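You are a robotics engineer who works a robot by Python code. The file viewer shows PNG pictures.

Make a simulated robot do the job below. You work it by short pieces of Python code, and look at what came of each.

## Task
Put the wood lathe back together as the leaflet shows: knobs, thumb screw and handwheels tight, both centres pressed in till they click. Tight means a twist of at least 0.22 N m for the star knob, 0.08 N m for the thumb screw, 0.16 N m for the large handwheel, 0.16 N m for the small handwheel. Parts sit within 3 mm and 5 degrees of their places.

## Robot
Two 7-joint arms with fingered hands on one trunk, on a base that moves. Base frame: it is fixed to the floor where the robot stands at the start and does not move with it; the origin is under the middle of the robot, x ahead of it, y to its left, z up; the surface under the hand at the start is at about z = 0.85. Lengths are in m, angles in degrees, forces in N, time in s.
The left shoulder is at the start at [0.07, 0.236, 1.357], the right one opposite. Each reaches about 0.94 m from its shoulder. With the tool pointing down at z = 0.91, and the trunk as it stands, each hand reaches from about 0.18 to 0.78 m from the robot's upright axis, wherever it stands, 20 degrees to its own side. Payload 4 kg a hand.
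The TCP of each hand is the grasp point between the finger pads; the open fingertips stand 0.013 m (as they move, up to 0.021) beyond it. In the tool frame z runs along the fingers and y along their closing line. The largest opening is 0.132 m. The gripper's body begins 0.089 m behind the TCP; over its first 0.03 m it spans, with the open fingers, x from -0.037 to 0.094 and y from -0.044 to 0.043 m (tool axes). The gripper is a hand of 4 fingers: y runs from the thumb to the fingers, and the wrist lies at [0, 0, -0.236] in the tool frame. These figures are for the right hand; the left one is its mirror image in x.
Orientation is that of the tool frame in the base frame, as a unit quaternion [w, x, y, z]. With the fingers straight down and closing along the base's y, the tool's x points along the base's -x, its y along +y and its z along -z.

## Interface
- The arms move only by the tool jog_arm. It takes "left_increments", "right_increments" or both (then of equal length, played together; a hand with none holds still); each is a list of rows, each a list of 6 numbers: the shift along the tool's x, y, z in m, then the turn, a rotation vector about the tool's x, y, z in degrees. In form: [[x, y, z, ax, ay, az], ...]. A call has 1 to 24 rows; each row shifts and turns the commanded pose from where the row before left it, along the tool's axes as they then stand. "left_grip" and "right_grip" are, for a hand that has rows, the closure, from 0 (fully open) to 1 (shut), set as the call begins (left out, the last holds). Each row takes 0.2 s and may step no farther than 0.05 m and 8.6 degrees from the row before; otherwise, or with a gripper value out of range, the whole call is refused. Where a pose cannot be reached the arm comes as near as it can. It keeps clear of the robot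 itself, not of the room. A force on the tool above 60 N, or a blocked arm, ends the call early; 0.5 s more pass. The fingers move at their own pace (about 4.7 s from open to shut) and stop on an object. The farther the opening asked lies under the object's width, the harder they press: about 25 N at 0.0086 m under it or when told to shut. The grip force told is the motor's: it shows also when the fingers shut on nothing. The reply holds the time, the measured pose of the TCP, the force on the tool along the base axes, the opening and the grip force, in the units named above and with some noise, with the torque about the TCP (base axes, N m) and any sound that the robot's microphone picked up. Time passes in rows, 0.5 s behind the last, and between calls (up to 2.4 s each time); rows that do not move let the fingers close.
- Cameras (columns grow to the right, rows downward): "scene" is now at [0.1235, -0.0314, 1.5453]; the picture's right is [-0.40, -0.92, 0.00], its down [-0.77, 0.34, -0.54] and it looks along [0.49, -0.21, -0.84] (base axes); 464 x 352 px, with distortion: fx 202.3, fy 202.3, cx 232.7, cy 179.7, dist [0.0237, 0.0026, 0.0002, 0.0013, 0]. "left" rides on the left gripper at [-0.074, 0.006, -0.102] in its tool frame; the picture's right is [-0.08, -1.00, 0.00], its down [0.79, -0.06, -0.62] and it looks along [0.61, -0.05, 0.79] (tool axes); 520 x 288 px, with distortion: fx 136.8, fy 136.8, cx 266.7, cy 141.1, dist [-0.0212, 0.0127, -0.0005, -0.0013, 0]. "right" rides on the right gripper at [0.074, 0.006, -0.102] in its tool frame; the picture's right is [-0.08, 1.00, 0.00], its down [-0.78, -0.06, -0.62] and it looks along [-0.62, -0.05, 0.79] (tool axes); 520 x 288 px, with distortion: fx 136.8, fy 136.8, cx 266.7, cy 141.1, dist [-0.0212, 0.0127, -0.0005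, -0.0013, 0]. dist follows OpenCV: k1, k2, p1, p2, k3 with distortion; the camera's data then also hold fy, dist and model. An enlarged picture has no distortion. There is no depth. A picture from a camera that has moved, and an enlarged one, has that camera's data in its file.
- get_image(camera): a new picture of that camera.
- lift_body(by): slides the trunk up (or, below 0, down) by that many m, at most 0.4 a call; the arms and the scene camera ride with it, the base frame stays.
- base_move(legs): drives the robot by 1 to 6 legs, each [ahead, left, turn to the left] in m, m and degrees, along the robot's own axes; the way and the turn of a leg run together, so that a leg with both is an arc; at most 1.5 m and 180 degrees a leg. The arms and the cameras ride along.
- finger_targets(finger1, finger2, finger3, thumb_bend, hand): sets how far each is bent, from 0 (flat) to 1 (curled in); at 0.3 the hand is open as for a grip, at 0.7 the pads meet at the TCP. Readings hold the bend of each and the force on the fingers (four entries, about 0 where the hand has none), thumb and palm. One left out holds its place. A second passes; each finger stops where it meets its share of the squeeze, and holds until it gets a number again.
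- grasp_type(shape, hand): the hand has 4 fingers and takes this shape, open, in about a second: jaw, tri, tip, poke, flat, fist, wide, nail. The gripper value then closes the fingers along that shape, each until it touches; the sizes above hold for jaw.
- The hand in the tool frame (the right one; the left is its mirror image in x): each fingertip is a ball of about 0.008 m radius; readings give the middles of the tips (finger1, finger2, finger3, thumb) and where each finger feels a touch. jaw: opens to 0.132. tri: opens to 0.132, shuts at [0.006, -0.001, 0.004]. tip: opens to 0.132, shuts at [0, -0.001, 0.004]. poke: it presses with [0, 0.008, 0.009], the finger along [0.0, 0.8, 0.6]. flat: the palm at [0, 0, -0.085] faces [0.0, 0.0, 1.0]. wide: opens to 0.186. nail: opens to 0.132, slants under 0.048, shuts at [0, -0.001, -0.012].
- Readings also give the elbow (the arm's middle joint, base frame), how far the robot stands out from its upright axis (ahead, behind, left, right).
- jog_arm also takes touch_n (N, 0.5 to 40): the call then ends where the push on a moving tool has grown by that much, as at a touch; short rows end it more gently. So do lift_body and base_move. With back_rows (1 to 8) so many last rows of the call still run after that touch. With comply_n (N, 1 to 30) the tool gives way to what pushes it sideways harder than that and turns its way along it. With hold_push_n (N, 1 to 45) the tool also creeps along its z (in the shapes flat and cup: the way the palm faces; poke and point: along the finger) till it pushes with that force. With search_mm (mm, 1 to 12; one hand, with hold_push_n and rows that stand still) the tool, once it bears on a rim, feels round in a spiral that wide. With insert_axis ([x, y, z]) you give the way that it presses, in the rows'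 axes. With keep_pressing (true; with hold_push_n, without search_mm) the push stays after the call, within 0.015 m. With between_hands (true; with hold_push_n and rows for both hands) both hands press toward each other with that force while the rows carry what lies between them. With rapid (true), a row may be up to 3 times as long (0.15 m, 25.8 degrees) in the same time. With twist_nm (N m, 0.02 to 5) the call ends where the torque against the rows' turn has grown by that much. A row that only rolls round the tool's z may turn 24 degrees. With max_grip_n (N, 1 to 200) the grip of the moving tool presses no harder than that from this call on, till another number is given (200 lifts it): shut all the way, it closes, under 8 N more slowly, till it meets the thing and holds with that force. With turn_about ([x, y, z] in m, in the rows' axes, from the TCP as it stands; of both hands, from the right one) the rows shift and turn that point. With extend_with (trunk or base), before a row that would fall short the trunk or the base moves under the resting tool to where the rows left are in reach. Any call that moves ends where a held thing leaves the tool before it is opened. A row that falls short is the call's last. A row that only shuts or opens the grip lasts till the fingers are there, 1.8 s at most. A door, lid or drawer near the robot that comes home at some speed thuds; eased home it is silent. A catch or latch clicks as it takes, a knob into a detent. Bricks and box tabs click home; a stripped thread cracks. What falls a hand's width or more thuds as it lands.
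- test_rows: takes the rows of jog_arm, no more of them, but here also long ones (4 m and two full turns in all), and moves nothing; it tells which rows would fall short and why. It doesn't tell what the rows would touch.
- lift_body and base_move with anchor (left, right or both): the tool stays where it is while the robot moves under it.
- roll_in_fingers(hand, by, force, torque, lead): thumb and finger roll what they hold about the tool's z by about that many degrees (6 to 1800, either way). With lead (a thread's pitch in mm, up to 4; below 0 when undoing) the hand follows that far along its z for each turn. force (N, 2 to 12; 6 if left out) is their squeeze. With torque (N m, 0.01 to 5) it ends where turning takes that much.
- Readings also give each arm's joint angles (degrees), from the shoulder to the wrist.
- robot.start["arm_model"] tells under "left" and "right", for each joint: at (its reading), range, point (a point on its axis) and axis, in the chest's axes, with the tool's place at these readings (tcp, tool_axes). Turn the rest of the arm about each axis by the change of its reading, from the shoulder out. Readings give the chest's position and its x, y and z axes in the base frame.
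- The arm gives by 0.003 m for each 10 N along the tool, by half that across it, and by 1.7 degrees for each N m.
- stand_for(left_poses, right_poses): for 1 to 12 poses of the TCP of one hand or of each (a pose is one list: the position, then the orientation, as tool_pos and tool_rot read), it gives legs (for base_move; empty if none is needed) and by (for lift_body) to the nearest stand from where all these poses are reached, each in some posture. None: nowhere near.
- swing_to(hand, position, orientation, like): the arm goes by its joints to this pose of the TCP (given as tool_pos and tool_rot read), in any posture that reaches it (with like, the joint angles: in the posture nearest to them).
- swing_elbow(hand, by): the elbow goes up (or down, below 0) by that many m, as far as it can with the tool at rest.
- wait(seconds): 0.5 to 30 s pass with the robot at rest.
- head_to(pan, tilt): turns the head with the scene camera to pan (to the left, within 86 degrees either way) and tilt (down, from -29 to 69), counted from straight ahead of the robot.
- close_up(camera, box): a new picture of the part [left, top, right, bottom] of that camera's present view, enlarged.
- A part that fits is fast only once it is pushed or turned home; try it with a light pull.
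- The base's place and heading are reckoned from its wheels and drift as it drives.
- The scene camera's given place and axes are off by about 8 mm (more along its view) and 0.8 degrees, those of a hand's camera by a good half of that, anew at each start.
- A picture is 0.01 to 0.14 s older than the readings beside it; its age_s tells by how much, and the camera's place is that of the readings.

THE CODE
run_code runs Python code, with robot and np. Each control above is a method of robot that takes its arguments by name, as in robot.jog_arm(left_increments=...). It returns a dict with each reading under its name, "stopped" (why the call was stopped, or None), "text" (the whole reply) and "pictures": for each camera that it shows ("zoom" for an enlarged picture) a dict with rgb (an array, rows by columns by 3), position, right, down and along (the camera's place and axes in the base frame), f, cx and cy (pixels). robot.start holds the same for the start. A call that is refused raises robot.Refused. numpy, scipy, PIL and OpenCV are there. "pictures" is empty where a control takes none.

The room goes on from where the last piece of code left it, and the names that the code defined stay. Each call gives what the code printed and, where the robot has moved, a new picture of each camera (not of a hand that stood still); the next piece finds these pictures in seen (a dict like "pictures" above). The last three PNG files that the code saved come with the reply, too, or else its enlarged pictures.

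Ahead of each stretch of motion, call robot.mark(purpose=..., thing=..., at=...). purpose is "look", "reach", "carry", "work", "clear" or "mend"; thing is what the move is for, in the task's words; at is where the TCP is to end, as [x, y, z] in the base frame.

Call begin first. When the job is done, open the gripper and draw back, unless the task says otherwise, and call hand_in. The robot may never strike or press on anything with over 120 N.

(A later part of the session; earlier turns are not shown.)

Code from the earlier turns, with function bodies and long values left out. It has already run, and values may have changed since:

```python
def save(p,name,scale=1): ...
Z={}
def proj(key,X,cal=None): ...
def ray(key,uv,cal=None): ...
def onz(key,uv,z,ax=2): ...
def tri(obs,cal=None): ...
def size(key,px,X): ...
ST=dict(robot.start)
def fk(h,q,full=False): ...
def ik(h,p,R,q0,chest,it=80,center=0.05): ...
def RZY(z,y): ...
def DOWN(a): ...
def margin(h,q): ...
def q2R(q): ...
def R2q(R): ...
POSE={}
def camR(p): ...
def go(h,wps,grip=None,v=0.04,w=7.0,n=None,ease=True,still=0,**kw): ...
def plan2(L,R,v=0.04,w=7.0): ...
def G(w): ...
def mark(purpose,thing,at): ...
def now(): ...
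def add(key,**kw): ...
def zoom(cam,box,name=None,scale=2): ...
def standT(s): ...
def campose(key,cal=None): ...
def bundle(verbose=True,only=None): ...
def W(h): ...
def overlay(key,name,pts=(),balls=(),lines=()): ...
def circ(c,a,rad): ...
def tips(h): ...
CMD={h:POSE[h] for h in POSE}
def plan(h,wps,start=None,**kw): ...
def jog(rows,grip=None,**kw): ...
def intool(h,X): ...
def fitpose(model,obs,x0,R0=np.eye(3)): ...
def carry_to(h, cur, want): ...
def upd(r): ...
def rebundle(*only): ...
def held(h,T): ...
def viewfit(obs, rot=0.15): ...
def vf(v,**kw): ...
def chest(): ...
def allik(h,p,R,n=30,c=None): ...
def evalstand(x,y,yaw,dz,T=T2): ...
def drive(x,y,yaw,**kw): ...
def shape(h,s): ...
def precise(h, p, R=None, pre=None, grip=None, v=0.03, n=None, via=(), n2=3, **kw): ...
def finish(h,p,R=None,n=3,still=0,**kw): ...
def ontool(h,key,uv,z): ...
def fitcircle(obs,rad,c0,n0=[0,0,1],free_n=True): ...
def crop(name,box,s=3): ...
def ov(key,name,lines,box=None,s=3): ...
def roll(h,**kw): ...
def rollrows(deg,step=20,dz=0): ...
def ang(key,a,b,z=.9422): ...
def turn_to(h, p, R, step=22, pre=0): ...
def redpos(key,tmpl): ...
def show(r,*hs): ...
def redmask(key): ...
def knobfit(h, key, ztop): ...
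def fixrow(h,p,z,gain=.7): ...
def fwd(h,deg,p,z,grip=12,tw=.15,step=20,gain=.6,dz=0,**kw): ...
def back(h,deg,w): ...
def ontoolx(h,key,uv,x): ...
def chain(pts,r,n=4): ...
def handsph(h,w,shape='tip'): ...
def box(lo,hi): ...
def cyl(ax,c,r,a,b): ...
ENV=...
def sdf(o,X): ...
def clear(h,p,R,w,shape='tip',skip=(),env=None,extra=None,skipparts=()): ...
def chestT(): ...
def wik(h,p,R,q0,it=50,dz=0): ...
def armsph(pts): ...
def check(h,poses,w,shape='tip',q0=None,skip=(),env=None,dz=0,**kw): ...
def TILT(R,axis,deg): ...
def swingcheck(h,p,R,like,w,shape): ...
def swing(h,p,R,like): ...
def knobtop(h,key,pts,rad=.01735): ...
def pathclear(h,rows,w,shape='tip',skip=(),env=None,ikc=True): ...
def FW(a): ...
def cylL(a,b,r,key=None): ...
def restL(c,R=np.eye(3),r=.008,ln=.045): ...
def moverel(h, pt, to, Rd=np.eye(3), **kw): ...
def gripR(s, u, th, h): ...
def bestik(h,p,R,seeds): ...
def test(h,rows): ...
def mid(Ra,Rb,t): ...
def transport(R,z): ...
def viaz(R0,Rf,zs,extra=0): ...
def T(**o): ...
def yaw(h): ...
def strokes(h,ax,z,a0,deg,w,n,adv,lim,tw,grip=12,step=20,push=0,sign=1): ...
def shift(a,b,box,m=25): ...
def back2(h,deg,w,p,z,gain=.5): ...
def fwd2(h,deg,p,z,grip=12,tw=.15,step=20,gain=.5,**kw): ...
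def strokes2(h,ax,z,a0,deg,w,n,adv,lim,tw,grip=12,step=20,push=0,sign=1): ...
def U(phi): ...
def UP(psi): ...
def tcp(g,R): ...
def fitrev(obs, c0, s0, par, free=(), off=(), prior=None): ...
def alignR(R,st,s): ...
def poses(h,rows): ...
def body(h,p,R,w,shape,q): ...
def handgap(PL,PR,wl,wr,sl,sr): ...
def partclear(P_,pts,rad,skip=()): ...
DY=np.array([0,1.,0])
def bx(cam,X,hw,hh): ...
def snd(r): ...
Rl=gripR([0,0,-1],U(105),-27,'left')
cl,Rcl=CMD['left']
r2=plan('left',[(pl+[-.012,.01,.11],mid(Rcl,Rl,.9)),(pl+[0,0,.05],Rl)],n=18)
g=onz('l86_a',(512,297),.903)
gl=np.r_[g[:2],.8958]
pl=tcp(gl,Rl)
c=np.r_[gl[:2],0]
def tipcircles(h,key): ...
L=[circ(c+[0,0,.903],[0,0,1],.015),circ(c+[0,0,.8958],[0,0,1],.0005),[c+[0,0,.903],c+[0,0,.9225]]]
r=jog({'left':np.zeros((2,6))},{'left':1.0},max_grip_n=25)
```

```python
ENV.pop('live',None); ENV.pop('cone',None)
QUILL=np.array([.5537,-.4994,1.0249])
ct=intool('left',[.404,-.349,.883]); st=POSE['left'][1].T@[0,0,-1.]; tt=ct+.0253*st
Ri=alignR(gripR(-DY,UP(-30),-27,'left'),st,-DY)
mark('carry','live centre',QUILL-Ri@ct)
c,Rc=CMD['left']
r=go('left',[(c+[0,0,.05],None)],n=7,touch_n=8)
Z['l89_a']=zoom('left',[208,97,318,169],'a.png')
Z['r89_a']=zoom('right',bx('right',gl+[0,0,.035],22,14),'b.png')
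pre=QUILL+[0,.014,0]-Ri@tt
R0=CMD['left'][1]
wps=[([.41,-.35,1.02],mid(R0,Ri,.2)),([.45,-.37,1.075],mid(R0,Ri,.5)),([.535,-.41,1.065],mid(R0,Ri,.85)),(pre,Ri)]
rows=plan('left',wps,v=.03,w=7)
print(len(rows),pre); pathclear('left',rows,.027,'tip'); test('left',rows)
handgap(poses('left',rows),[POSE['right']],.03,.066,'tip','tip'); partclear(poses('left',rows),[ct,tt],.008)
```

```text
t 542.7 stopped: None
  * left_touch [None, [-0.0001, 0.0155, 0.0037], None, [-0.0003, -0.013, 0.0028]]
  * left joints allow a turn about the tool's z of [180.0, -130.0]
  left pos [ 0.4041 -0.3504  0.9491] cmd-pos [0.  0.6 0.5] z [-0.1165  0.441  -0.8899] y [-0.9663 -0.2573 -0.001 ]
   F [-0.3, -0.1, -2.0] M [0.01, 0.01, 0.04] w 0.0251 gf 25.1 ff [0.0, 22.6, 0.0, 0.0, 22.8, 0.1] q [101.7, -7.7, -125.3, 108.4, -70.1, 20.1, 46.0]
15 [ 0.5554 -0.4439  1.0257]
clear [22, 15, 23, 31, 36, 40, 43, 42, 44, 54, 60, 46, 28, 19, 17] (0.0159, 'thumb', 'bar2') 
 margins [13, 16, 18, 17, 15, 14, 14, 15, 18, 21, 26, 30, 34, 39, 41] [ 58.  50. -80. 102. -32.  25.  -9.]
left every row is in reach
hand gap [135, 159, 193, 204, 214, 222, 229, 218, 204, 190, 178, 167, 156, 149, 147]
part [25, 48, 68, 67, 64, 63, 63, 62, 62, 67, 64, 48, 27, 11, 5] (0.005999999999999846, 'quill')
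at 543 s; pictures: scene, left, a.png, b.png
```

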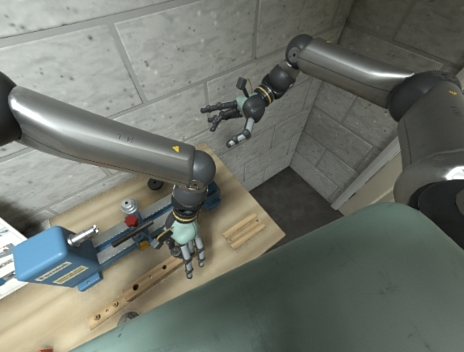

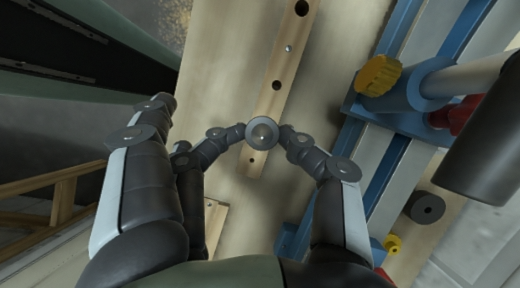

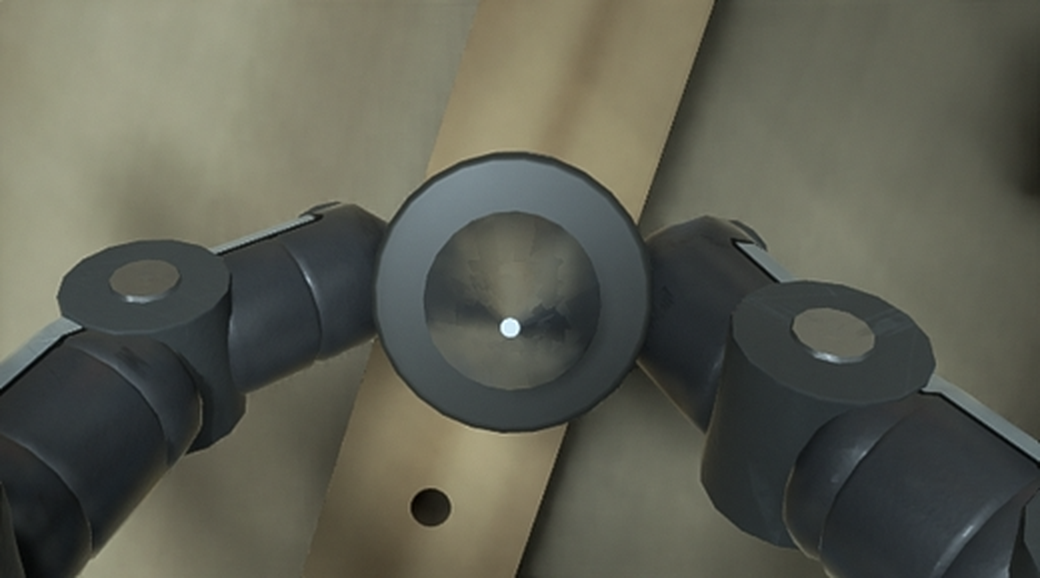

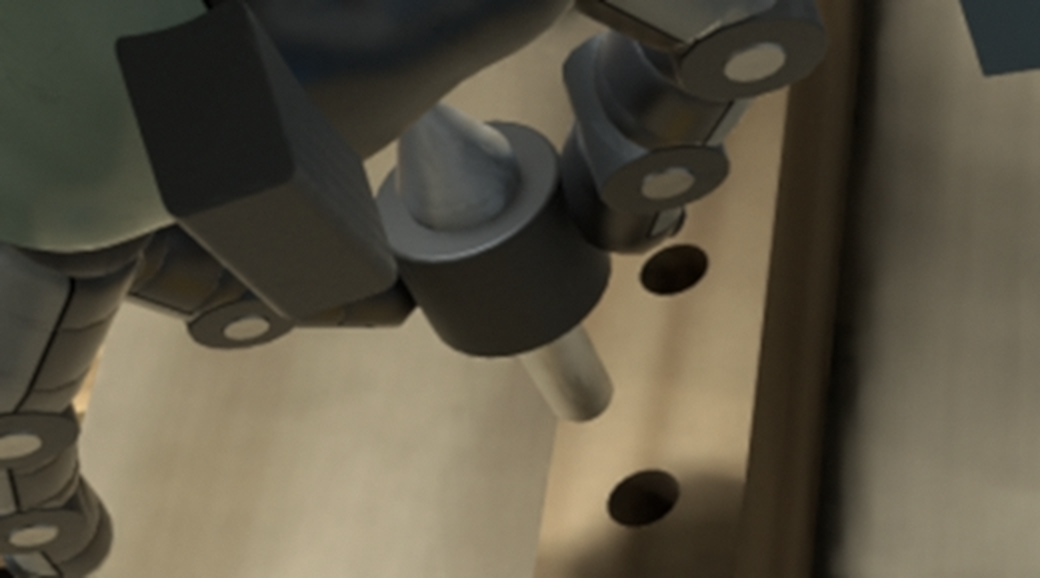

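```python
Ri=alignR(gripR(-DY,UP(-18),-27,'left'),st,-DY); pre=QUILL+[0,.013,0]-Ri@tt
wps=[([.405,-.35,1.02],mid(R0,Ri,.2)),([.45,-.37,1.075],mid(R0,Ri,.5)),([.535,-.41,1.065],mid(R0,Ri,.85)),(pre,Ri)]
rows=plan('left',wps,v=.025,w=6)
assert pathclear('left',rows,.027,'tip')>.01 and test('left',rows)
r=jog({'left':rows})
X=QUILL+[0,.018,0]
Z['l90_a']=zoom('left',[208,97,318,169],'a.png')
Z['r90_a']=zoom('right',bx('right',X,26,16),'b.png')
Z['s90_a']=zoom('scene',bx('scene',X,22,17),'c.png')
```

```text
clear [23, 17, 22, 32, 38, 42, 43, 44, 44, 45, 48, 56, 62, 50, 39, 24, 21, 14] (0.0149, 'cam', 'knob1') 
 margins [13, 15, 17, 18, 14, 11, 10, 10, 11, 12, 14, 17, 20, 23, 26, 31, 35, 36] [ 56.  52. -79. 108. -30.  17. -19.]
left every row is in reach
t 546.9 stopped: None
  * left_touch [None, [-0.0003, 0.0161, 0.004], None, [0.0003, -0.0136, 0.0023]]
  * left joints allow a turn about the tool's z of [170.0, -190.0]
  left pos [ 0.5551 -0.4448  1.0245] cmd-pos [ 0.1 -0.1  1.5] z [-0.1357 -0.8898 -0.4358] y [-0.9531 -0.0029  0.3026]
   F [0.6, -0.1, -1.3] M [0.02, -0.02, 0.0] w 0.0251 gf 24.8 ff [0.0, 22.6, 0.0, 0.0, 22.9, 0.1] q [81.7, 50.5, -114.5, 109.1, -6.8, 19.5, -8.6]
at 547 s; pictures: scene, left, a.png, b.png, c.png
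```

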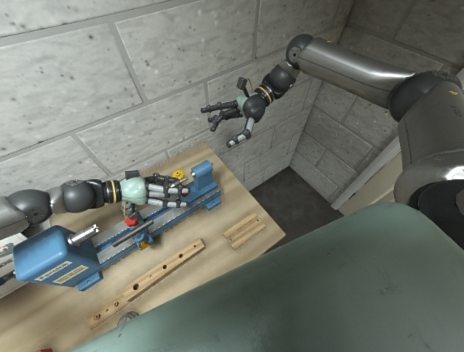

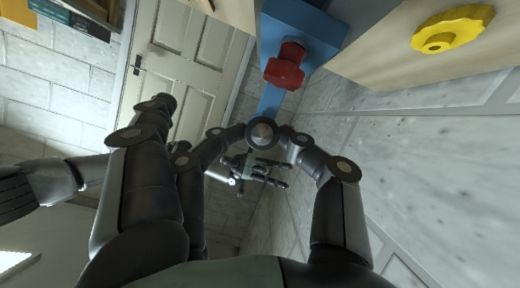

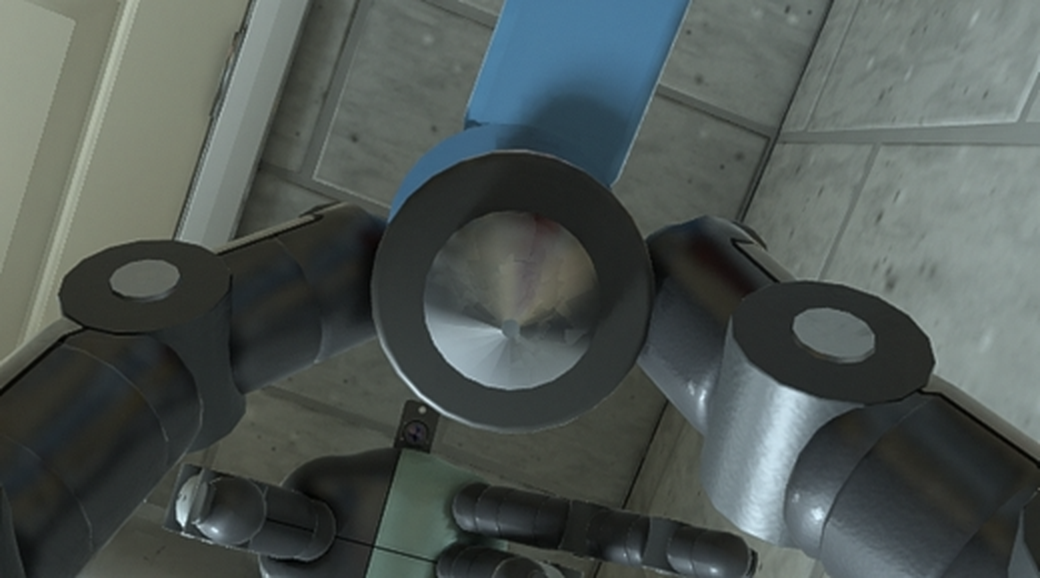

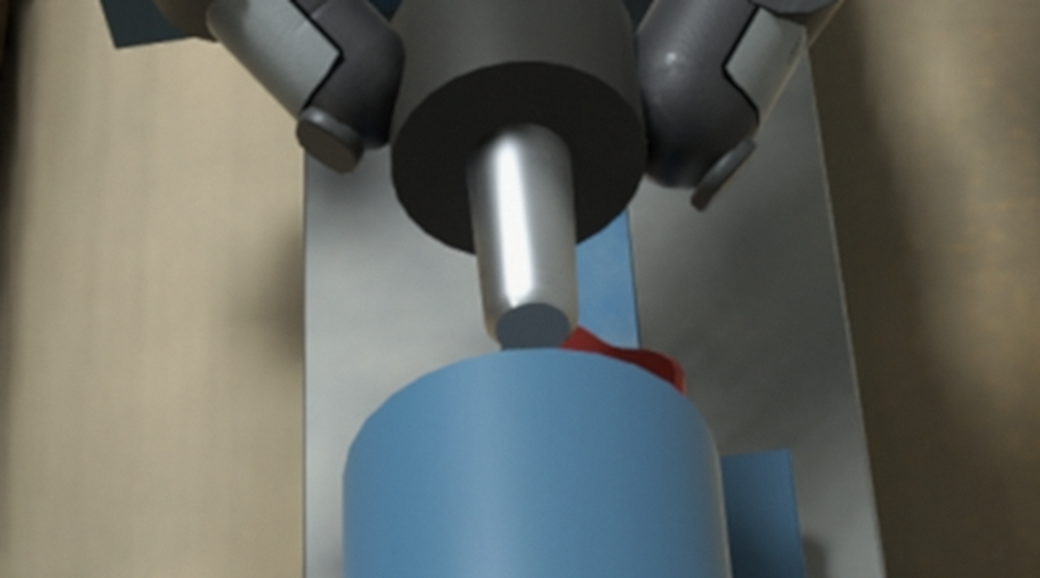

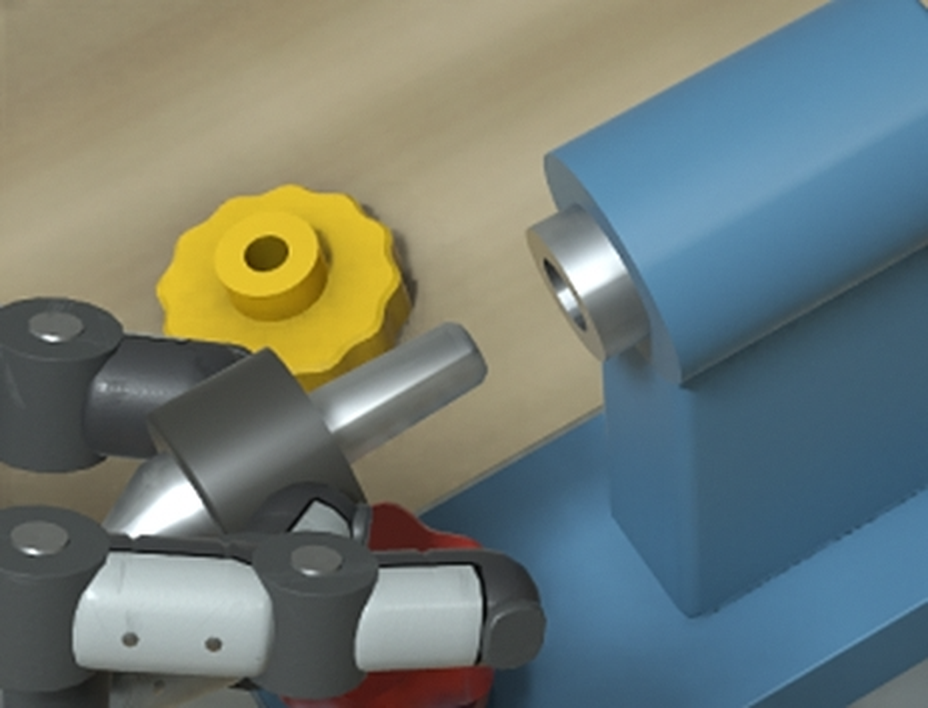

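```python
on={'r90_a':[('c','Lb','rb',[(352,447),(390,396),(450,363),(530,349),(610,358),(675,393),(712,440)]),('s',0,'rb',[(343,490),(345,570),(722,480),(729,570)])],
    's90_a':[('c',0,'ro',[(527,236),(531,228),(556,252),(590,311),(604,354),(596,358),(565,322),(540,278)]),('c',0,'ri',[(545,258),(565,280),(585,322),(582,330),(560,303)]),('s',0,'rb',[(570,142),(810,12),(700,376),(900,255)])],
    'l90_a':[('c','Lb','rb',[(392,205),(410,172),(440,143),(468,129)])]}
cn,sn,qn=fitrev({k:on[k] for k in ('r90_a','s90_a')},QUILL,-DY,dict(ro=.0115,ri=.0062,rb=.02,Lb=.008),free=('ro','ri','rb','Lb'),prior=lambda c,s:[s[0]*1e3,s[2]*1e3])
op={'r90_a':[('c',0,'rb',[(391,150),(415,104),(460,73),(525,61),(590,77),(630,112),(644,155),(625,205),(590,238),(455,246),(412,214)]),('c','Ls','re',[(497,328),(510,308),(534,302),(558,310),(569,328)]),('s',0,'rs',[(470,175),(481,300),(573,175),(578,300)])],
    's90_a':[('s',0,'rs',[(330,380),(430,330),(365,457),(470,392)]),('s',0,'rb',[(165,408),(255,355)]),('c',0,'rb',[(268,348),(310,398),(355,475)]),('c','Ls','re',[(460,323),(487,367)])]}
cp,sp,qp=fitrev(op,POSE['left'][0]+POSE['left'][1]@ct,-DY,dict(Ls=.0253,rs=.0055,rb=.015,re=.004),free=('Ls','rs','rb','re'))
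print('tip',cp+sp*qp['Ls'],'quill',cn,'expected c',POSE['left'][0]+POSE['left'][1]@ct,POSE['left'][1]@st)
Z['l90_y']=zoom('left',[405,0,505,62],'a.png')
```

```text
c [ 0.5542 -0.5005  1.024 ] s [ 0.0003 -1.     -0.0007] {'ro': np.float64(0.0118), 'ri': np.float64(0.0065), 'rb': np.float64(0.0198), 'Lb': np.float64(0.0068)} {} rms mm 0.215 sd [0.  0.  0.1] [0.1 0.1]
c [ 0.5549 -0.4587  1.0232] s [ 0.0152 -0.9999 -0.0031] {'Ls': np.float64(0.0265), 'rs': np.float64(0.0057), 'rb': np.float64(0.0146), 're': np.float64(0.0043)} {} rms mm 0.335 sd [0.  0.1 0. ] [0.1 0.1]
tip [ 0.5553 -0.4852  1.0231] quill [ 0.5542 -0.5005  1.024 ] expected c [ 0.5536 -0.461   1.0234] [-0.0021 -1.      0.0001]
at 547 s; pictures: a.png
```

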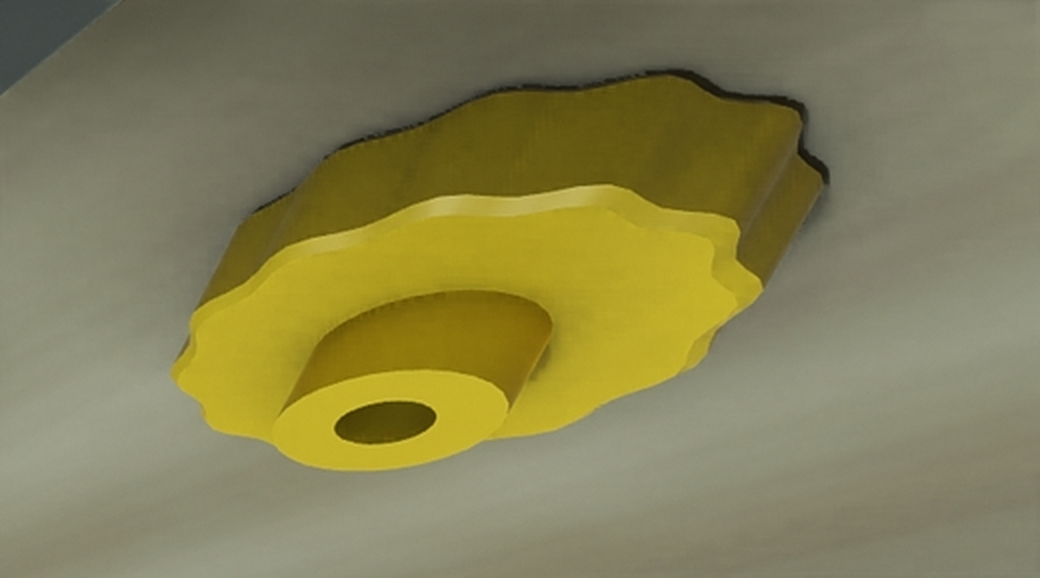

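```python
c,Rc=CMD['left']; p0=POSE['left'][0].copy(); Rn=TILT(Rc,[0,0,1],-.5); d=np.array([-.0006,0,.0008])
mark('work','live centre',p0+d+[0,-.042,0])
r=go('left',[(c+d+[0,-.008,0],Rn),(c+d+[0,-.0425,0],Rn)],n=11,ease=False,touch_n=6); snd(r)
print(POSE['left'][0]-p0)
Z['r91_a']=zoom('right',bx('right',X,26,16),'b.png')
Z['s91_a']=zoom('scene',bx('scene',X,22,17),'c.png')
```

```text
t 549.5 stopped: None
  * left_touch [None, [0.0005, 0.0156, 0.0039], None, [-0.0002, -0.0142, 0.0022]]
  * left joints allow a turn about the tool's z of [180.0, -190.0]
  * heard snap
  left pos [ 0.5559 -0.4862  1.0265] cmd-pos [-1.3 -1.2  0.3] z [-0.1341 -0.8898 -0.4362] y [-0.9533 -0.0044  0.3021]
   F [0.8, 3.5, -0.1] M [0.0, -0.01, -0.09] w 0.0254 gf 24.8 ff [0.0, 23.2, 0.0, 0.0, 23.8, 0.0] q [80.8, 44.3, -113.2, 106.8, -6.0, 16.1, -6.1]
SOUND: ['heard: snap']
[ 0.0007 -0.0414  0.002 ]
at 550 s; pictures: scene, left, b.png, c.png
```

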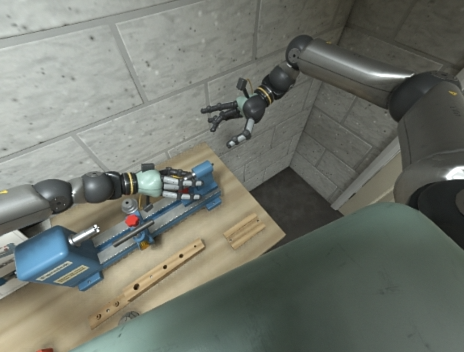

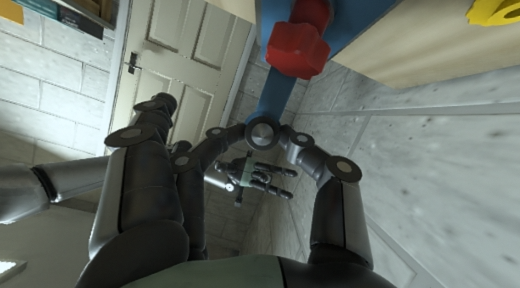

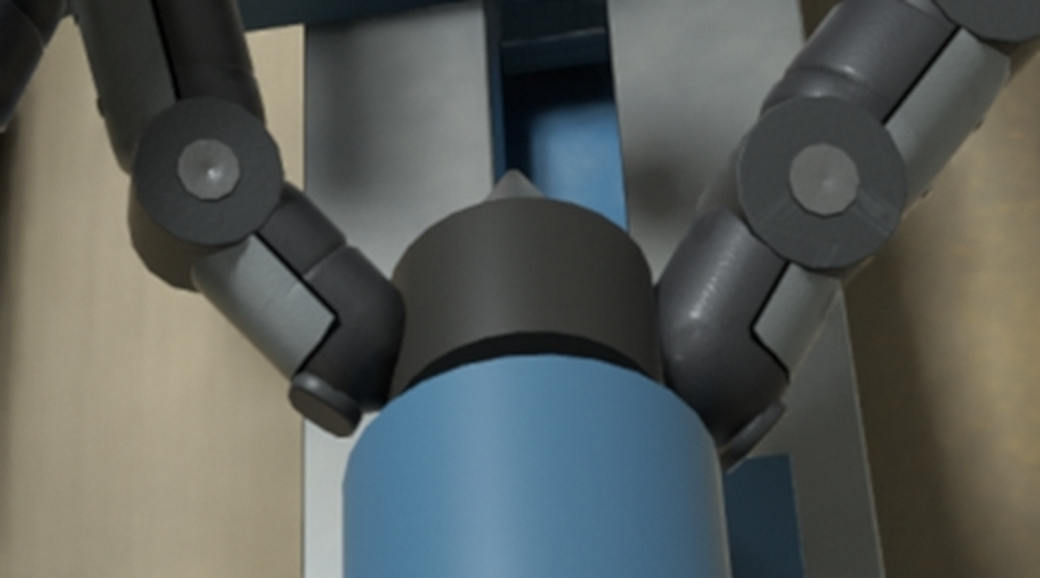

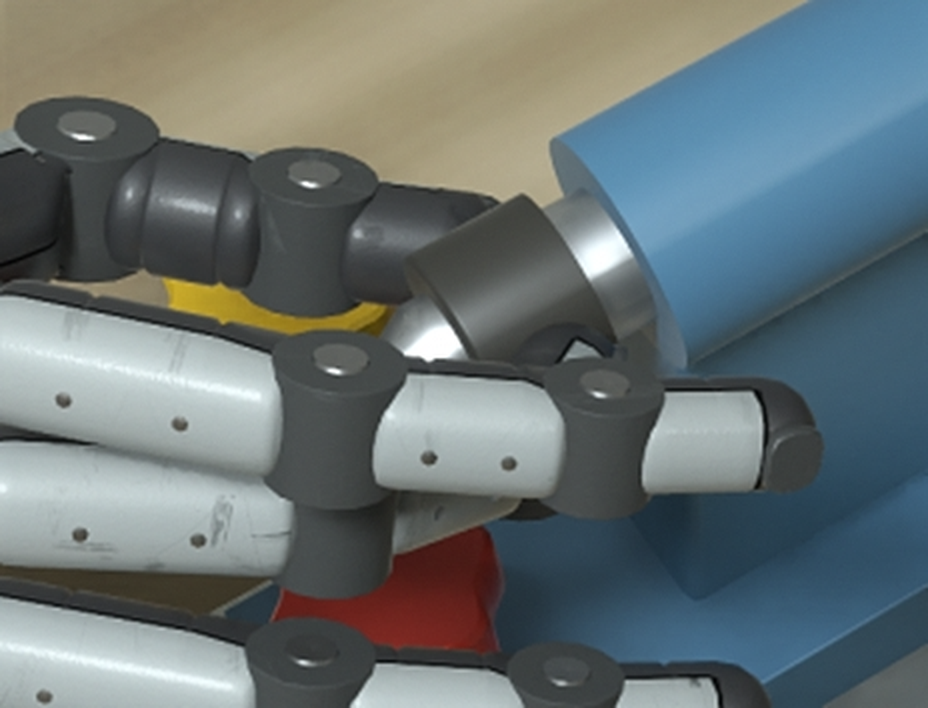

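```python
c,Rc=CMD['left']
r=go('left',[(c+[0,-.004,0],None)],n=3,ease=False); snd(r); print(POSE['left'][0]-p0)
r=go('left',[(c+[0,.0035,0],None)],n=4,ease=False,still=3); snd(r); print(POSE['left'][0]-p0)
Z['s92_a']=zoom('scene',bx('scene',X,22,17),'c.png')
Z['r92_b']=zoom('right',bx('right',[.7164,-.3957,.865],22,14),'a.png')
Z['r92_t']=zoom('right',bx('right',[.554,-.575,1.025],26,16),'b.png')
```

```text
t 550.2 stopped: None
  * left_touch [None, [0.0008, 0.0164, 0.0045], None, [-0.0018, -0.0125, 0.0032]]
  * left joints allow a turn about the tool's z of [180.0, -190.0]
  left pos [ 0.5559 -0.4866  1.0263] cmd-pos [-1.4 -4.8  0.5] z [-0.1352 -0.8893 -0.4368] y [-0.9531 -0.0037  0.3026]
   F [-0.9, 10.3, 1.1] M [0.0, -0.02, -0.13] w 0.0255 gf 24.7 ff [0.0, 25.1, 0.0, 0.0, 24.3, 0.0] q [80.8, 44.1, -113.1, 106.6, -6.2, 16.1, -6.0]
SOUND: []
[ 0.0008 -0.0418  0.0018]
t 551.7 stopped: None
  * left_mean force [1.98, -2.51, -1.19]
  * left_touch [None, [0.0, 0.0165, 0.0041], None, [0.0004, -0.0138, 0.0034]]
  * left joints allow a turn about the tool's z of [180.0, -190.0]
  left pos [ 0.5556 -0.4865  1.027 ] cmd-pos [-1.   2.6 -0.2] z [-0.1381 -0.8898 -0.4351] y [-0.9535  0.0005  0.3015]
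   F [1.2, -3.1, -1.3] M [-0.03, -0.03, -0.05] w 0.0254 gf 25.3 ff [0.1, 22.6, 0.1, 0.0, 24.5, 0.0] q [80.8, 44.6, -113.1, 106.8, -6.2, 16.5, -6.3]
SOUND: []
[ 0.0004 -0.0417  0.0024]
at 552 s; pictures: scene, c.png, a.png, b.png
```

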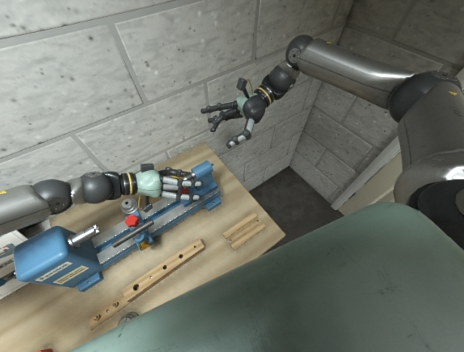

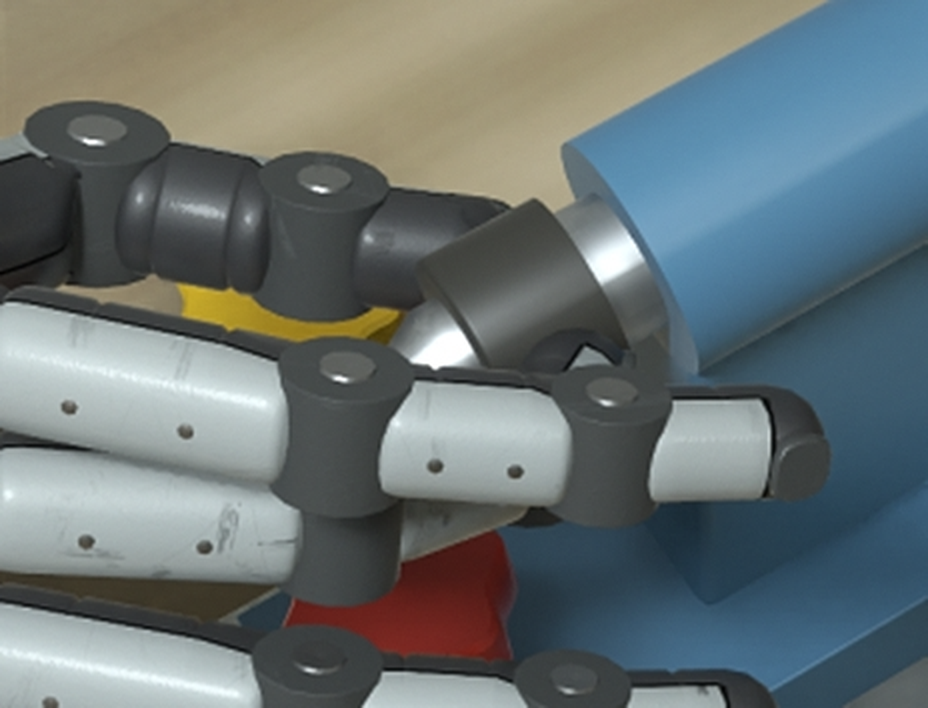

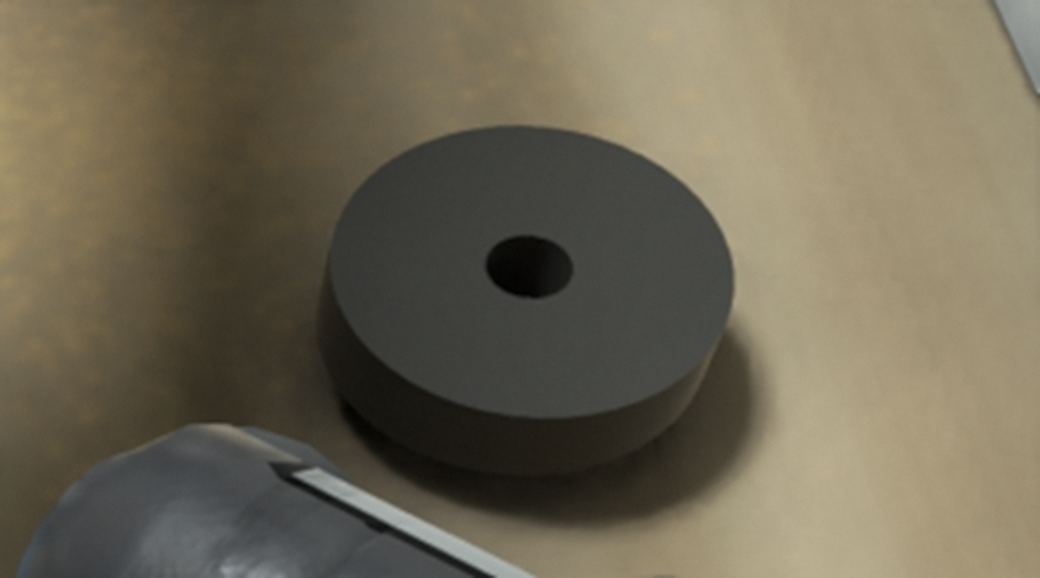

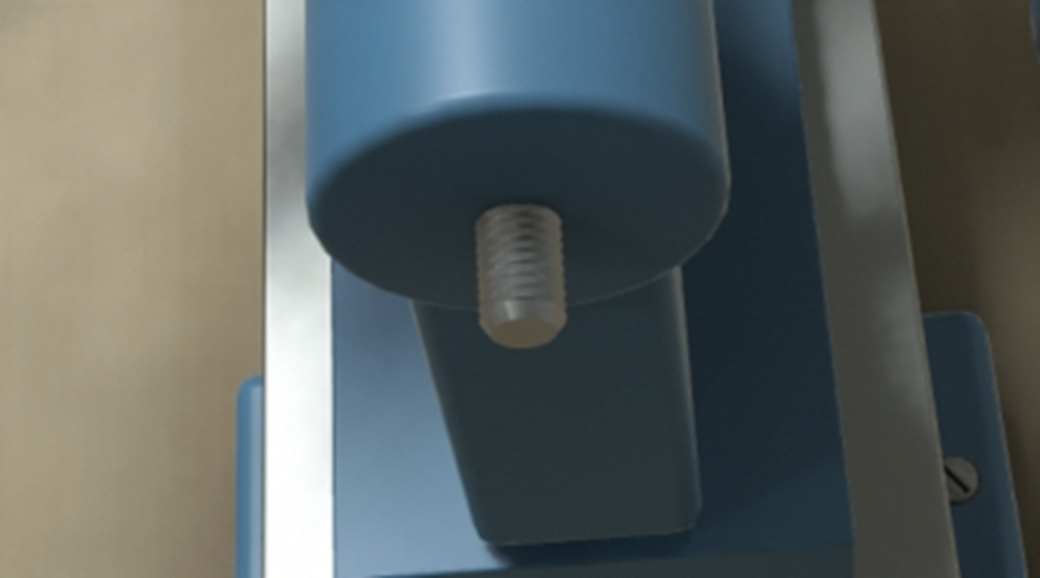

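```python
ENV['live2']=cyl(1,[.554,1.0245],.0152,-.501,-.479); ENV['cone2']=cyl(1,[.554,1.0245],.007,-.48,-.459)
Yh=T(l90_y=(385,421),s90_a=(266,253))
print('lobe bottom/top',onz('l90_y',(668,74),.8505))
b=onz('l90_y',(668,74),.8505); print(onz('l90_y',(606,186),b[0],ax=0))
for uv in [(290,187),(342,196),(385,230),(400,283),(382,333),(337,368),(158,295),(177,240),(232,200)]:
    x=onz('s90_a',uv,.8625)-onz('s90_a',(266,253),Yh[2]); print(np.round(np.hypot(*x[:2]),4),round(np.degrees(np.arctan2(x[1],x[0]))%360),end='; ')
print()
for nm,g in (('yellow',[.702,-.487,.866]),('black',[.7164,-.3957,.869])):
  for a in (90,120,150,180,210,240,270):
    out=[]
    for dz in (0,-.04,-.08):
        q,e,pts=wik('left',g,DOWN(a),[90,20,-112,70,-62,0,0],dz=dz); out.append((round(e,3),round(margin('left',q)),q.round(0) if dz==0 else q[3].round()))
    print(nm,a,out,clear('left',g,DOWN(a),.07,'jaw',(nm,'table'),extra=armsph(pts)))
```

```text
[ 0.7004 -0.4878  0.8728] [array([4.6, 5.4]), array([3.3, 3.1])]
lobe bottom/top [ 0.69   -0.4678  0.8505]
[ 0.69   -0.4678  0.8615]
0.0231 327; 0.023 299; 0.0231 267; 0.024 234; 0.0251 206; 0.0247 180; 0.0234 61; 0.0239 29; 0.0233 355; 
yellow 90 [(np.float64(0.0), 7, array([  80.,  -16., -134.,   27.,  -59.,   30., -112.])), (np.float64(0.0), 11, np.float64(34.0)), (np.float64(0.0), 14, np.float64(41.0))] (0.0, 'outer', 'black')
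yellow 120 [(np.float64(0.0), 6, array([  79.,  -17., -133.,   25.,  -60.,   29.,  -84.])), (np.float64(0.0), 10, np.float64(31.0)), (np.float64(0.0), 13, np.float64(39.0))] (0.001, 'outer', 'black')
yellow 150 [(np.float64(0.0), 6, array([  79.,  -17., -133.,   25.,  -61.,   29.,  -54.])), (np.float64(0.0), 10, np.float64(30.0)), (np.float64(0.0), 12, np.float64(39.0))] (0.0245, 'outer', 'black')
yellow 180 [(np.float64(0.0), 6, array([  79.,  -17., -133.,   25.,  -61.,   29.,  -24.])), (np.float64(0.0), 10, np.float64(30.0)), (np.float64(0.0), 12, np.float64(38.0))] (0.0217, 'outer', 'footR')
yellow 210 [(np.float64(0.0), 6, array([  79.,  -17., -133.,   25.,  -61.,   29.,    6.])), (np.float64(0.0), 10, np.float64(30.0)), (np.float64(0.0), 12, np.float64(38.0))] (0.0188, 'outer', 'footR')
yellow 240 [(np.float64(0.0), 6, array([  79.,  -17., -133.,   25.,  -61.,   29.,   36.])), (np.float64(0.0), 10, np.float64(30.0)), (np.float64(0.0), 12, np.float64(38.0))] (0.0098, 'thumb', 'black')
yellow 270 [(np.float64(0.0), 6, array([  79.,  -17., -132.,   25.,  -61.,   29.,   65.])), (np.float64(0.0), 10, np.float64(30.0)), (np.float64(0.0), 12, np.float64(38.0))] (0.0046, 'thumb', 'black')
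black 90 [(np.float64(0.0), 18, array([  81.,    4., -113.,   47.,  -66.,    9., -122.])), (np.float64(0.0), 17, np.float64(54.0)), (np.float64(0.0), 16, np.float64(59.0))] (-0.0034, 'cam', 'wall')
black 120 [(np.float64(0.0), 15, array([  79.,    4., -108.,   45.,  -69.,    5.,  -95.])), (np.float64(0.0), 14, np.float64(53.0)), (np.float64(0.0), 14, np.float64(58.0))] (0.0096, 'cam', 'wall')
black 150 [(np.float64(0.0), 14, array([  78.,    4., -105.,   44.,  -70.,    3.,  -66.])), (np.float64(0.0), 14, np.float64(52.0)), (np.float64(0.0), 14, np.float64(58.0))] (0.0305, 'thumb', 'wall')
black 180 [(np.float64(0.0), 14, array([  78.,    4., -105.,   44.,  -70.,    3.,  -37.])), (np.float64(0.0), 14, np.float64(52.0)), (np.float64(0.0), 14, np.float64(58.0))] (0.0223, 'thumb', 'wall')
black 210 [(np.float64(0.0), 14, array([  78.,    4., -105.,   44.,  -70.,    3.,   -7.])), (np.float64(0.0), 14, np.float64(52.0)), (np.float64(0.0), 13, np.float64(58.0))] (0.0157, 'outer', 'yellow')
black 240 [(np.float64(0.0), 14, array([  78.,    4., -105.,   44.,  -70.,    3.,   23.])), (np.float64(0.0), 14, np.float64(52.0)), (np.float64(0.0), 13, np.float64(58.0))] (0.003, 'outer', 'yellow')
black 270 [(np.float64(0.0), 14, array([  78.,    4., -105.,   44.,  -70.,    2.,   53.])), (np.float64(0.0), 13, np.float64(52.0)), (np.float64(0.0), 13, np.float64(58.0))] (0.0065, 'outer', 'yellow')
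at 552 s; pictures: none, as the robot has not moved
```

```python
def SIDE(sg,a):  # tool z along sg*Y; a as yaw() reads it (falls when tightening)
    a=np.radians(a); return RZY([0,sg,0],[-sg*np.sin(a),0,np.cos(a)])
# sign check: a positive roll must lower a
for sg in (1,-1): print((SIDE(sg,40).T@SIDE(sg,30)).round(2)[:2,:2].tolist())
gy=np.array([.7008,-.4875,.859]); Ry=DOWN(162.5); py=tcp(gy,Ry)
c,Rc=CMD['left']
WL=[(c+[0,.025,.022],None),([.60,-.45,1.10],mid(Rc,Ry,.3))]
WL2=[([.69,-.48,1.05],mid(Rc,Ry,.85)),(py+[0,0,.055],Ry)]
ra=plan('left',WL,v=.02,w=6); rb=plan('left',WL+WL2,v=.03,w=7)
pathclear('left',rb,.05,'tip',skip=('live2',)); pathclear('left',rb,.1,'jaw',skip=('live2',)); test('left',rb); print(clear('left',*WL[-1],.132,'jaw'))
HO=np.array([.555,-.61,1.17])
cr,Rcr=CMD['right']; print('yaw now',yaw('right'))
q=check('right',[(HO-[0,.04,0],SIDE(1,a)) for a in (-90,0,90,180)],.066)
q=check('right',[([.554,-.60,1.025],SIDE(1,a)) for a in (180,135,90,45,0,-45,-90,-120)],.06,q0=q,skip=('tstud',))
q=check('left',[(HO,SIDE(-1,-90))],.047,'jaw'); print(SIDE(-1,-90)[:,1])
handgap(poses('left',rb),[(HO-[0,.04,0],SIDE(1,-90))],.132,.066,'jaw','tip')
```

```text
[[0.98, -0.17], [0.17, 0.98]]
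[[0.98, -0.17], [0.17, 0.98]]
clear [15, 16, 30, 49, 61, 61, 53, 47, 46, 41, 36, 28, 20, 25, 15, 0, -5] (-0.0055, 'idle', 'bed') 
 margins [37, 35, 34, 36, 36, 30, 26, 23, 21, 19, 17, 16, 16, 15, 15, 13, 11] [  85.  -11. -118.   34.  -70.   19.  -45.]
clear [24, 25, 47, 53, 56, 54, 51, 52, 54, 48, 41, 38, 35, 34, 33, 24, 21] (0.0214, 'outer', 'bed') 
 margins [37, 35, 34, 36, 36, 30, 26, 23, 21, 19, 17, 16, 16, 15, 15, 13, 11] [  85.  -11. -118.   34.  -70.   19.  -45.]
left every row is in reach
(0.0638, 'outer', 'cone2')
yaw now -95.08921218669204
   [ 0.555 -0.65   1.17 ] [ 68.  56. -76.  76. -56.  78. 116.] err 0.0 m 28 elbow [ 0.24 -0.9   1.28] (0.1356, 'idle', 'barrel')
   [ 0.555 -0.65   1.17 ] [ 70.  60. -84.  80. -34.  79.  42.] err 0.0 m 36 elbow [ 0.23 -0.91  1.29] (0.101, 'thumb', 'barrel')
   [ 0.555 -0.65   1.17 ] [ 72.  61. -89.  81. -23.  80. -39.] err 0.0 m 35 elbow [ 0.22 -0.92  1.3 ] (0.1346, 'idle', 'barrel')
   [ 0.555 -0.65   1.17 ] [  78.   61. -103.   82.    7.   80. -107.] err 0.0 m 35 elbow [ 0.22 -0.92  1.31] (0.0775, 'idle', 'tstud')
   [ 0.554 -0.6    1.025] [  64.   48. -109.   69.   24.   78. -108.] err 0.0 m 37 elbow [ 0.27 -0.87  1.24] (0.016, 'mid', 'tcol')
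   [ 0.554 -0.6    1.025] [ 62.  49. -97.  70. -11.  78. -89.] err 0.0 m 37 elbow [ 0.27 -0.88  1.23] (0.0197, 'mid', 'tcol')
   [ 0.554 -0.6    1.025] [ 60.  47. -88.  67. -37.  78. -64.] err 0.0 m 37 elbow [ 0.27 -0.87  1.23] (0.02, 'mid', 'barrel')
   [ 0.554 -0.6    1.025] [ 59.  46. -87.  66. -41.  78. -23.] err 0.0 m 37 elbow [ 0.27 -0.87  1.22] (0.02, 'mid', 'barrel')
   [ 0.554 -0.6    1.025] [ 59.  46. -87.  66. -42.  78.  22.] err 0.0 m 37 elbow [ 0.28 -0.87  1.22] (0.0168, 'thumb', 'tcol')
   [ 0.554 -0.6    1.025] [ 59.  46. -86.  65. -43.  78.  66.] err 0.0 m 37 elbow [ 0.28 -0.86  1.22] (0.02, 'mid', 'barrel')
   [ 0.554 -0.6    1.025] [ 59.  44. -84.  63. -51.  78. 104.] err 0.0 m 33 elbow [ 0.28 -0.86  1.22] (0.02, 'mid', 'barrel')
   [ 0.554 -0.6    1.025] [ 59.  43. -82.  60. -60.  78. 126.] err 0.0 m 24 elbow [ 0.29 -0.85  1.22] (0.02, 'mid', 'barrel')
   [ 0.555 -0.61   1.17 ] [ 53.  33. -75. 107.  -7.   7. -31.] err 0.0 m 37 elbow [ 0.47 -0.02  1.18] (0.0274, 'cam', 'barrel')
[-1.  0.  0.]
hand gap [163, 171, 169, 165, 164, 167, 169, 165, 161, 153, 140, 132, 127, 128, 120, 104, 99]
at 552 s; pictures: scene
```

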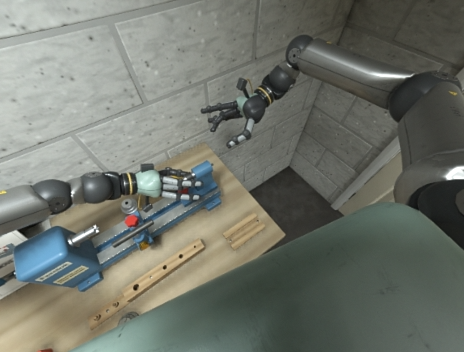

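```python
mark('reach','small handwheel',py)
def Rr_(a,t): return TILT(SIDE(1,a),[1,0,0],-t)
rr=plan2(WL,[([.555,-.645,1.15],Rr_(-40,15))],v=.02,w=8)
assert test('left',rr['left']) and test('right',rr['right'])
r=jog({h:np.vstack([np.zeros((1,6)),x]) for h,x in rr.items()},{'left':G(.05)}); snd(r)
r=shape('left','jaw')
rr=plan2(WL2,[([.555,-.66,1.17],Rr_(65,5))],v=.025,w=8); print(len(rr['left']))
assert test('left',rr['left']) and test('right',rr['right'])
assert pathclear('left',rr['left'],.11,'jaw')>.01 and pathclear('right',rr['right'],.066,'tip')>.02 and handgap(poses('left',rr['left']),poses('right',rr['right']),.132,.066,'jaw','tip')>30
r=jog(rr,{'left':G(.062)})
Z['l93_a']=zoom('left',bx('left',gy,60,38),'a.png')
Z['s93_a']=zoom('scene',bx('scene',gy+[0,0,.02],30,23),'c.png')
```

```text
left every row is in reach
right every row is in reach
t 555.2 stopped: None
  * left joints allow a turn about the tool's z of [180.0, -190.0]
  * right joints allow a turn about the tool's z of [120.0, -300.0]
  left pos [ 0.6005 -0.4499  1.0995] cmd-pos [-0.5 -0.1  0.5] z [-0.1636 -0.6943 -0.7008] y [-0.9823  0.0492  0.1805]
   F [-0.5, 0.2, 0.4] M [0.03, -0.02, 0.03] w 0.0499 gf 0.2 ff [0.1, 0.1, 0.0, 0.0, 0.0, 0.0] q [102.6, 41.4, -114.1, 105.3, -29.3, 23.6, -2.9]
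  right pos [ 0.5552 -0.6456  1.1479] cmd-pos [-0.2  0.6  2.1] z [ 0.0006  0.9669 -0.2553] y [0.641  0.1956 0.7422]
   F [-0.7, 0.2, -0.2] M [0.02, 0.03, 0.03] w 0.0652 gf 0.1 ff [0.0, 0.1, 0.0, 0.0, 0.0, 0.0] q [75.7, 58.8, -82.1, 82.1, -58.3, 66.0, 66.7]
SOUND: []
t 556.1 stopped: None
  left pos [ 0.6004 -0.4504  1.1   ] cmd-pos [-0.4  0.4  0. ] z [-0.1636 -0.6943 -0.7008] y [-0.9823  0.0492  0.1805]
   F [-1.0, -1.1, 0.2] M [0.04, -0.01, 0.0] w 0.1319 gf 0.0 ff [0.0, 0.0, 0.1, 0.0, 0.0, 0.0] q [102.6, 41.4, -114.1, 105.3, -29.3, 23.6, -2.8]
[[-0.0222, 0.0753, 0.0053], [-0.0001, 0.0729, 0.0057], [0.0238, 0.076, 0.0058], [0.0006, -0.0732, 0.0056]] [0.29, 0.31, 0.27, 0.31]
16
left every row is in reach
right every row is in reach
clear [56, 50, 47, 49, 49, 45, 39, 37, 35, 33, 32, 31, 30, 26, 19, 17] (0.0174, 'outer', 'bed') 
 margins [41, 37, 30, 26, 23, 20, 18, 17, 16, 16, 16, 15, 15, 14, 12, 12] [  84.  -11. -117.   35.  -70.   17.  -46.]
clear [98, 98, 97, 97, 97, 98, 100, 102, 105, 108, 112, 116, 121, 126, 130, 131] (0.0974, 'thumb', 'barrel') 
 margins [28, 31, 34, 36, 38, 39, 40, 41, 42, 42, 41, 40, 39, 38, 37, 36] [ 77.  61. -90.  80. -38.  78. -26.]
hand gap [160, 156, 156, 157, 158, 161, 165, 166, 167, 165, 163, 160, 162, 152, 142, 138]
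t 560.5 stopped: None
  * left joints allow a turn about the tool's z of [150.0, -240.0]
  * right joints allow a turn about the tool's z of [230.0, -230.0]
  left pos [ 0.7018 -0.4876  0.9184] cmd-pos [-1.   0.1 -0.4] z [ 0.0046 -0.0008 -1.    ] y [-0.9543  0.2989 -0.0046]
   F [0.2, 0.0, 0.6] M [0.02, -0.02, -0.01] w 0.0618 gf 0.0 ff [0.0, 0.0, 0.1, 0.0, 0.1, 0.0] q [89.5, -9.6, -127.2, 44.3, -61.4, 24.8, -34.8]
  right pos [ 0.5535 -0.6622  1.1662] cmd-pos [1.5 2.2 3.8] z [ 0.0006  0.9967 -0.0807] y [-0.9052  0.0348  0.4236]
   F [0.2, 1.1, 0.0] M [-0.01, 0.01, 0.01] w 0.0652 gf 0.0 ff [0.1, 0.0, 0.0, 0.0, 0.1, 0.1] q [80.7, 62.4, -98.8, 83.3, -20.0, 78.4, -12.3]
at 561 s; pictures: scene, right, left, a.png, c.png
```

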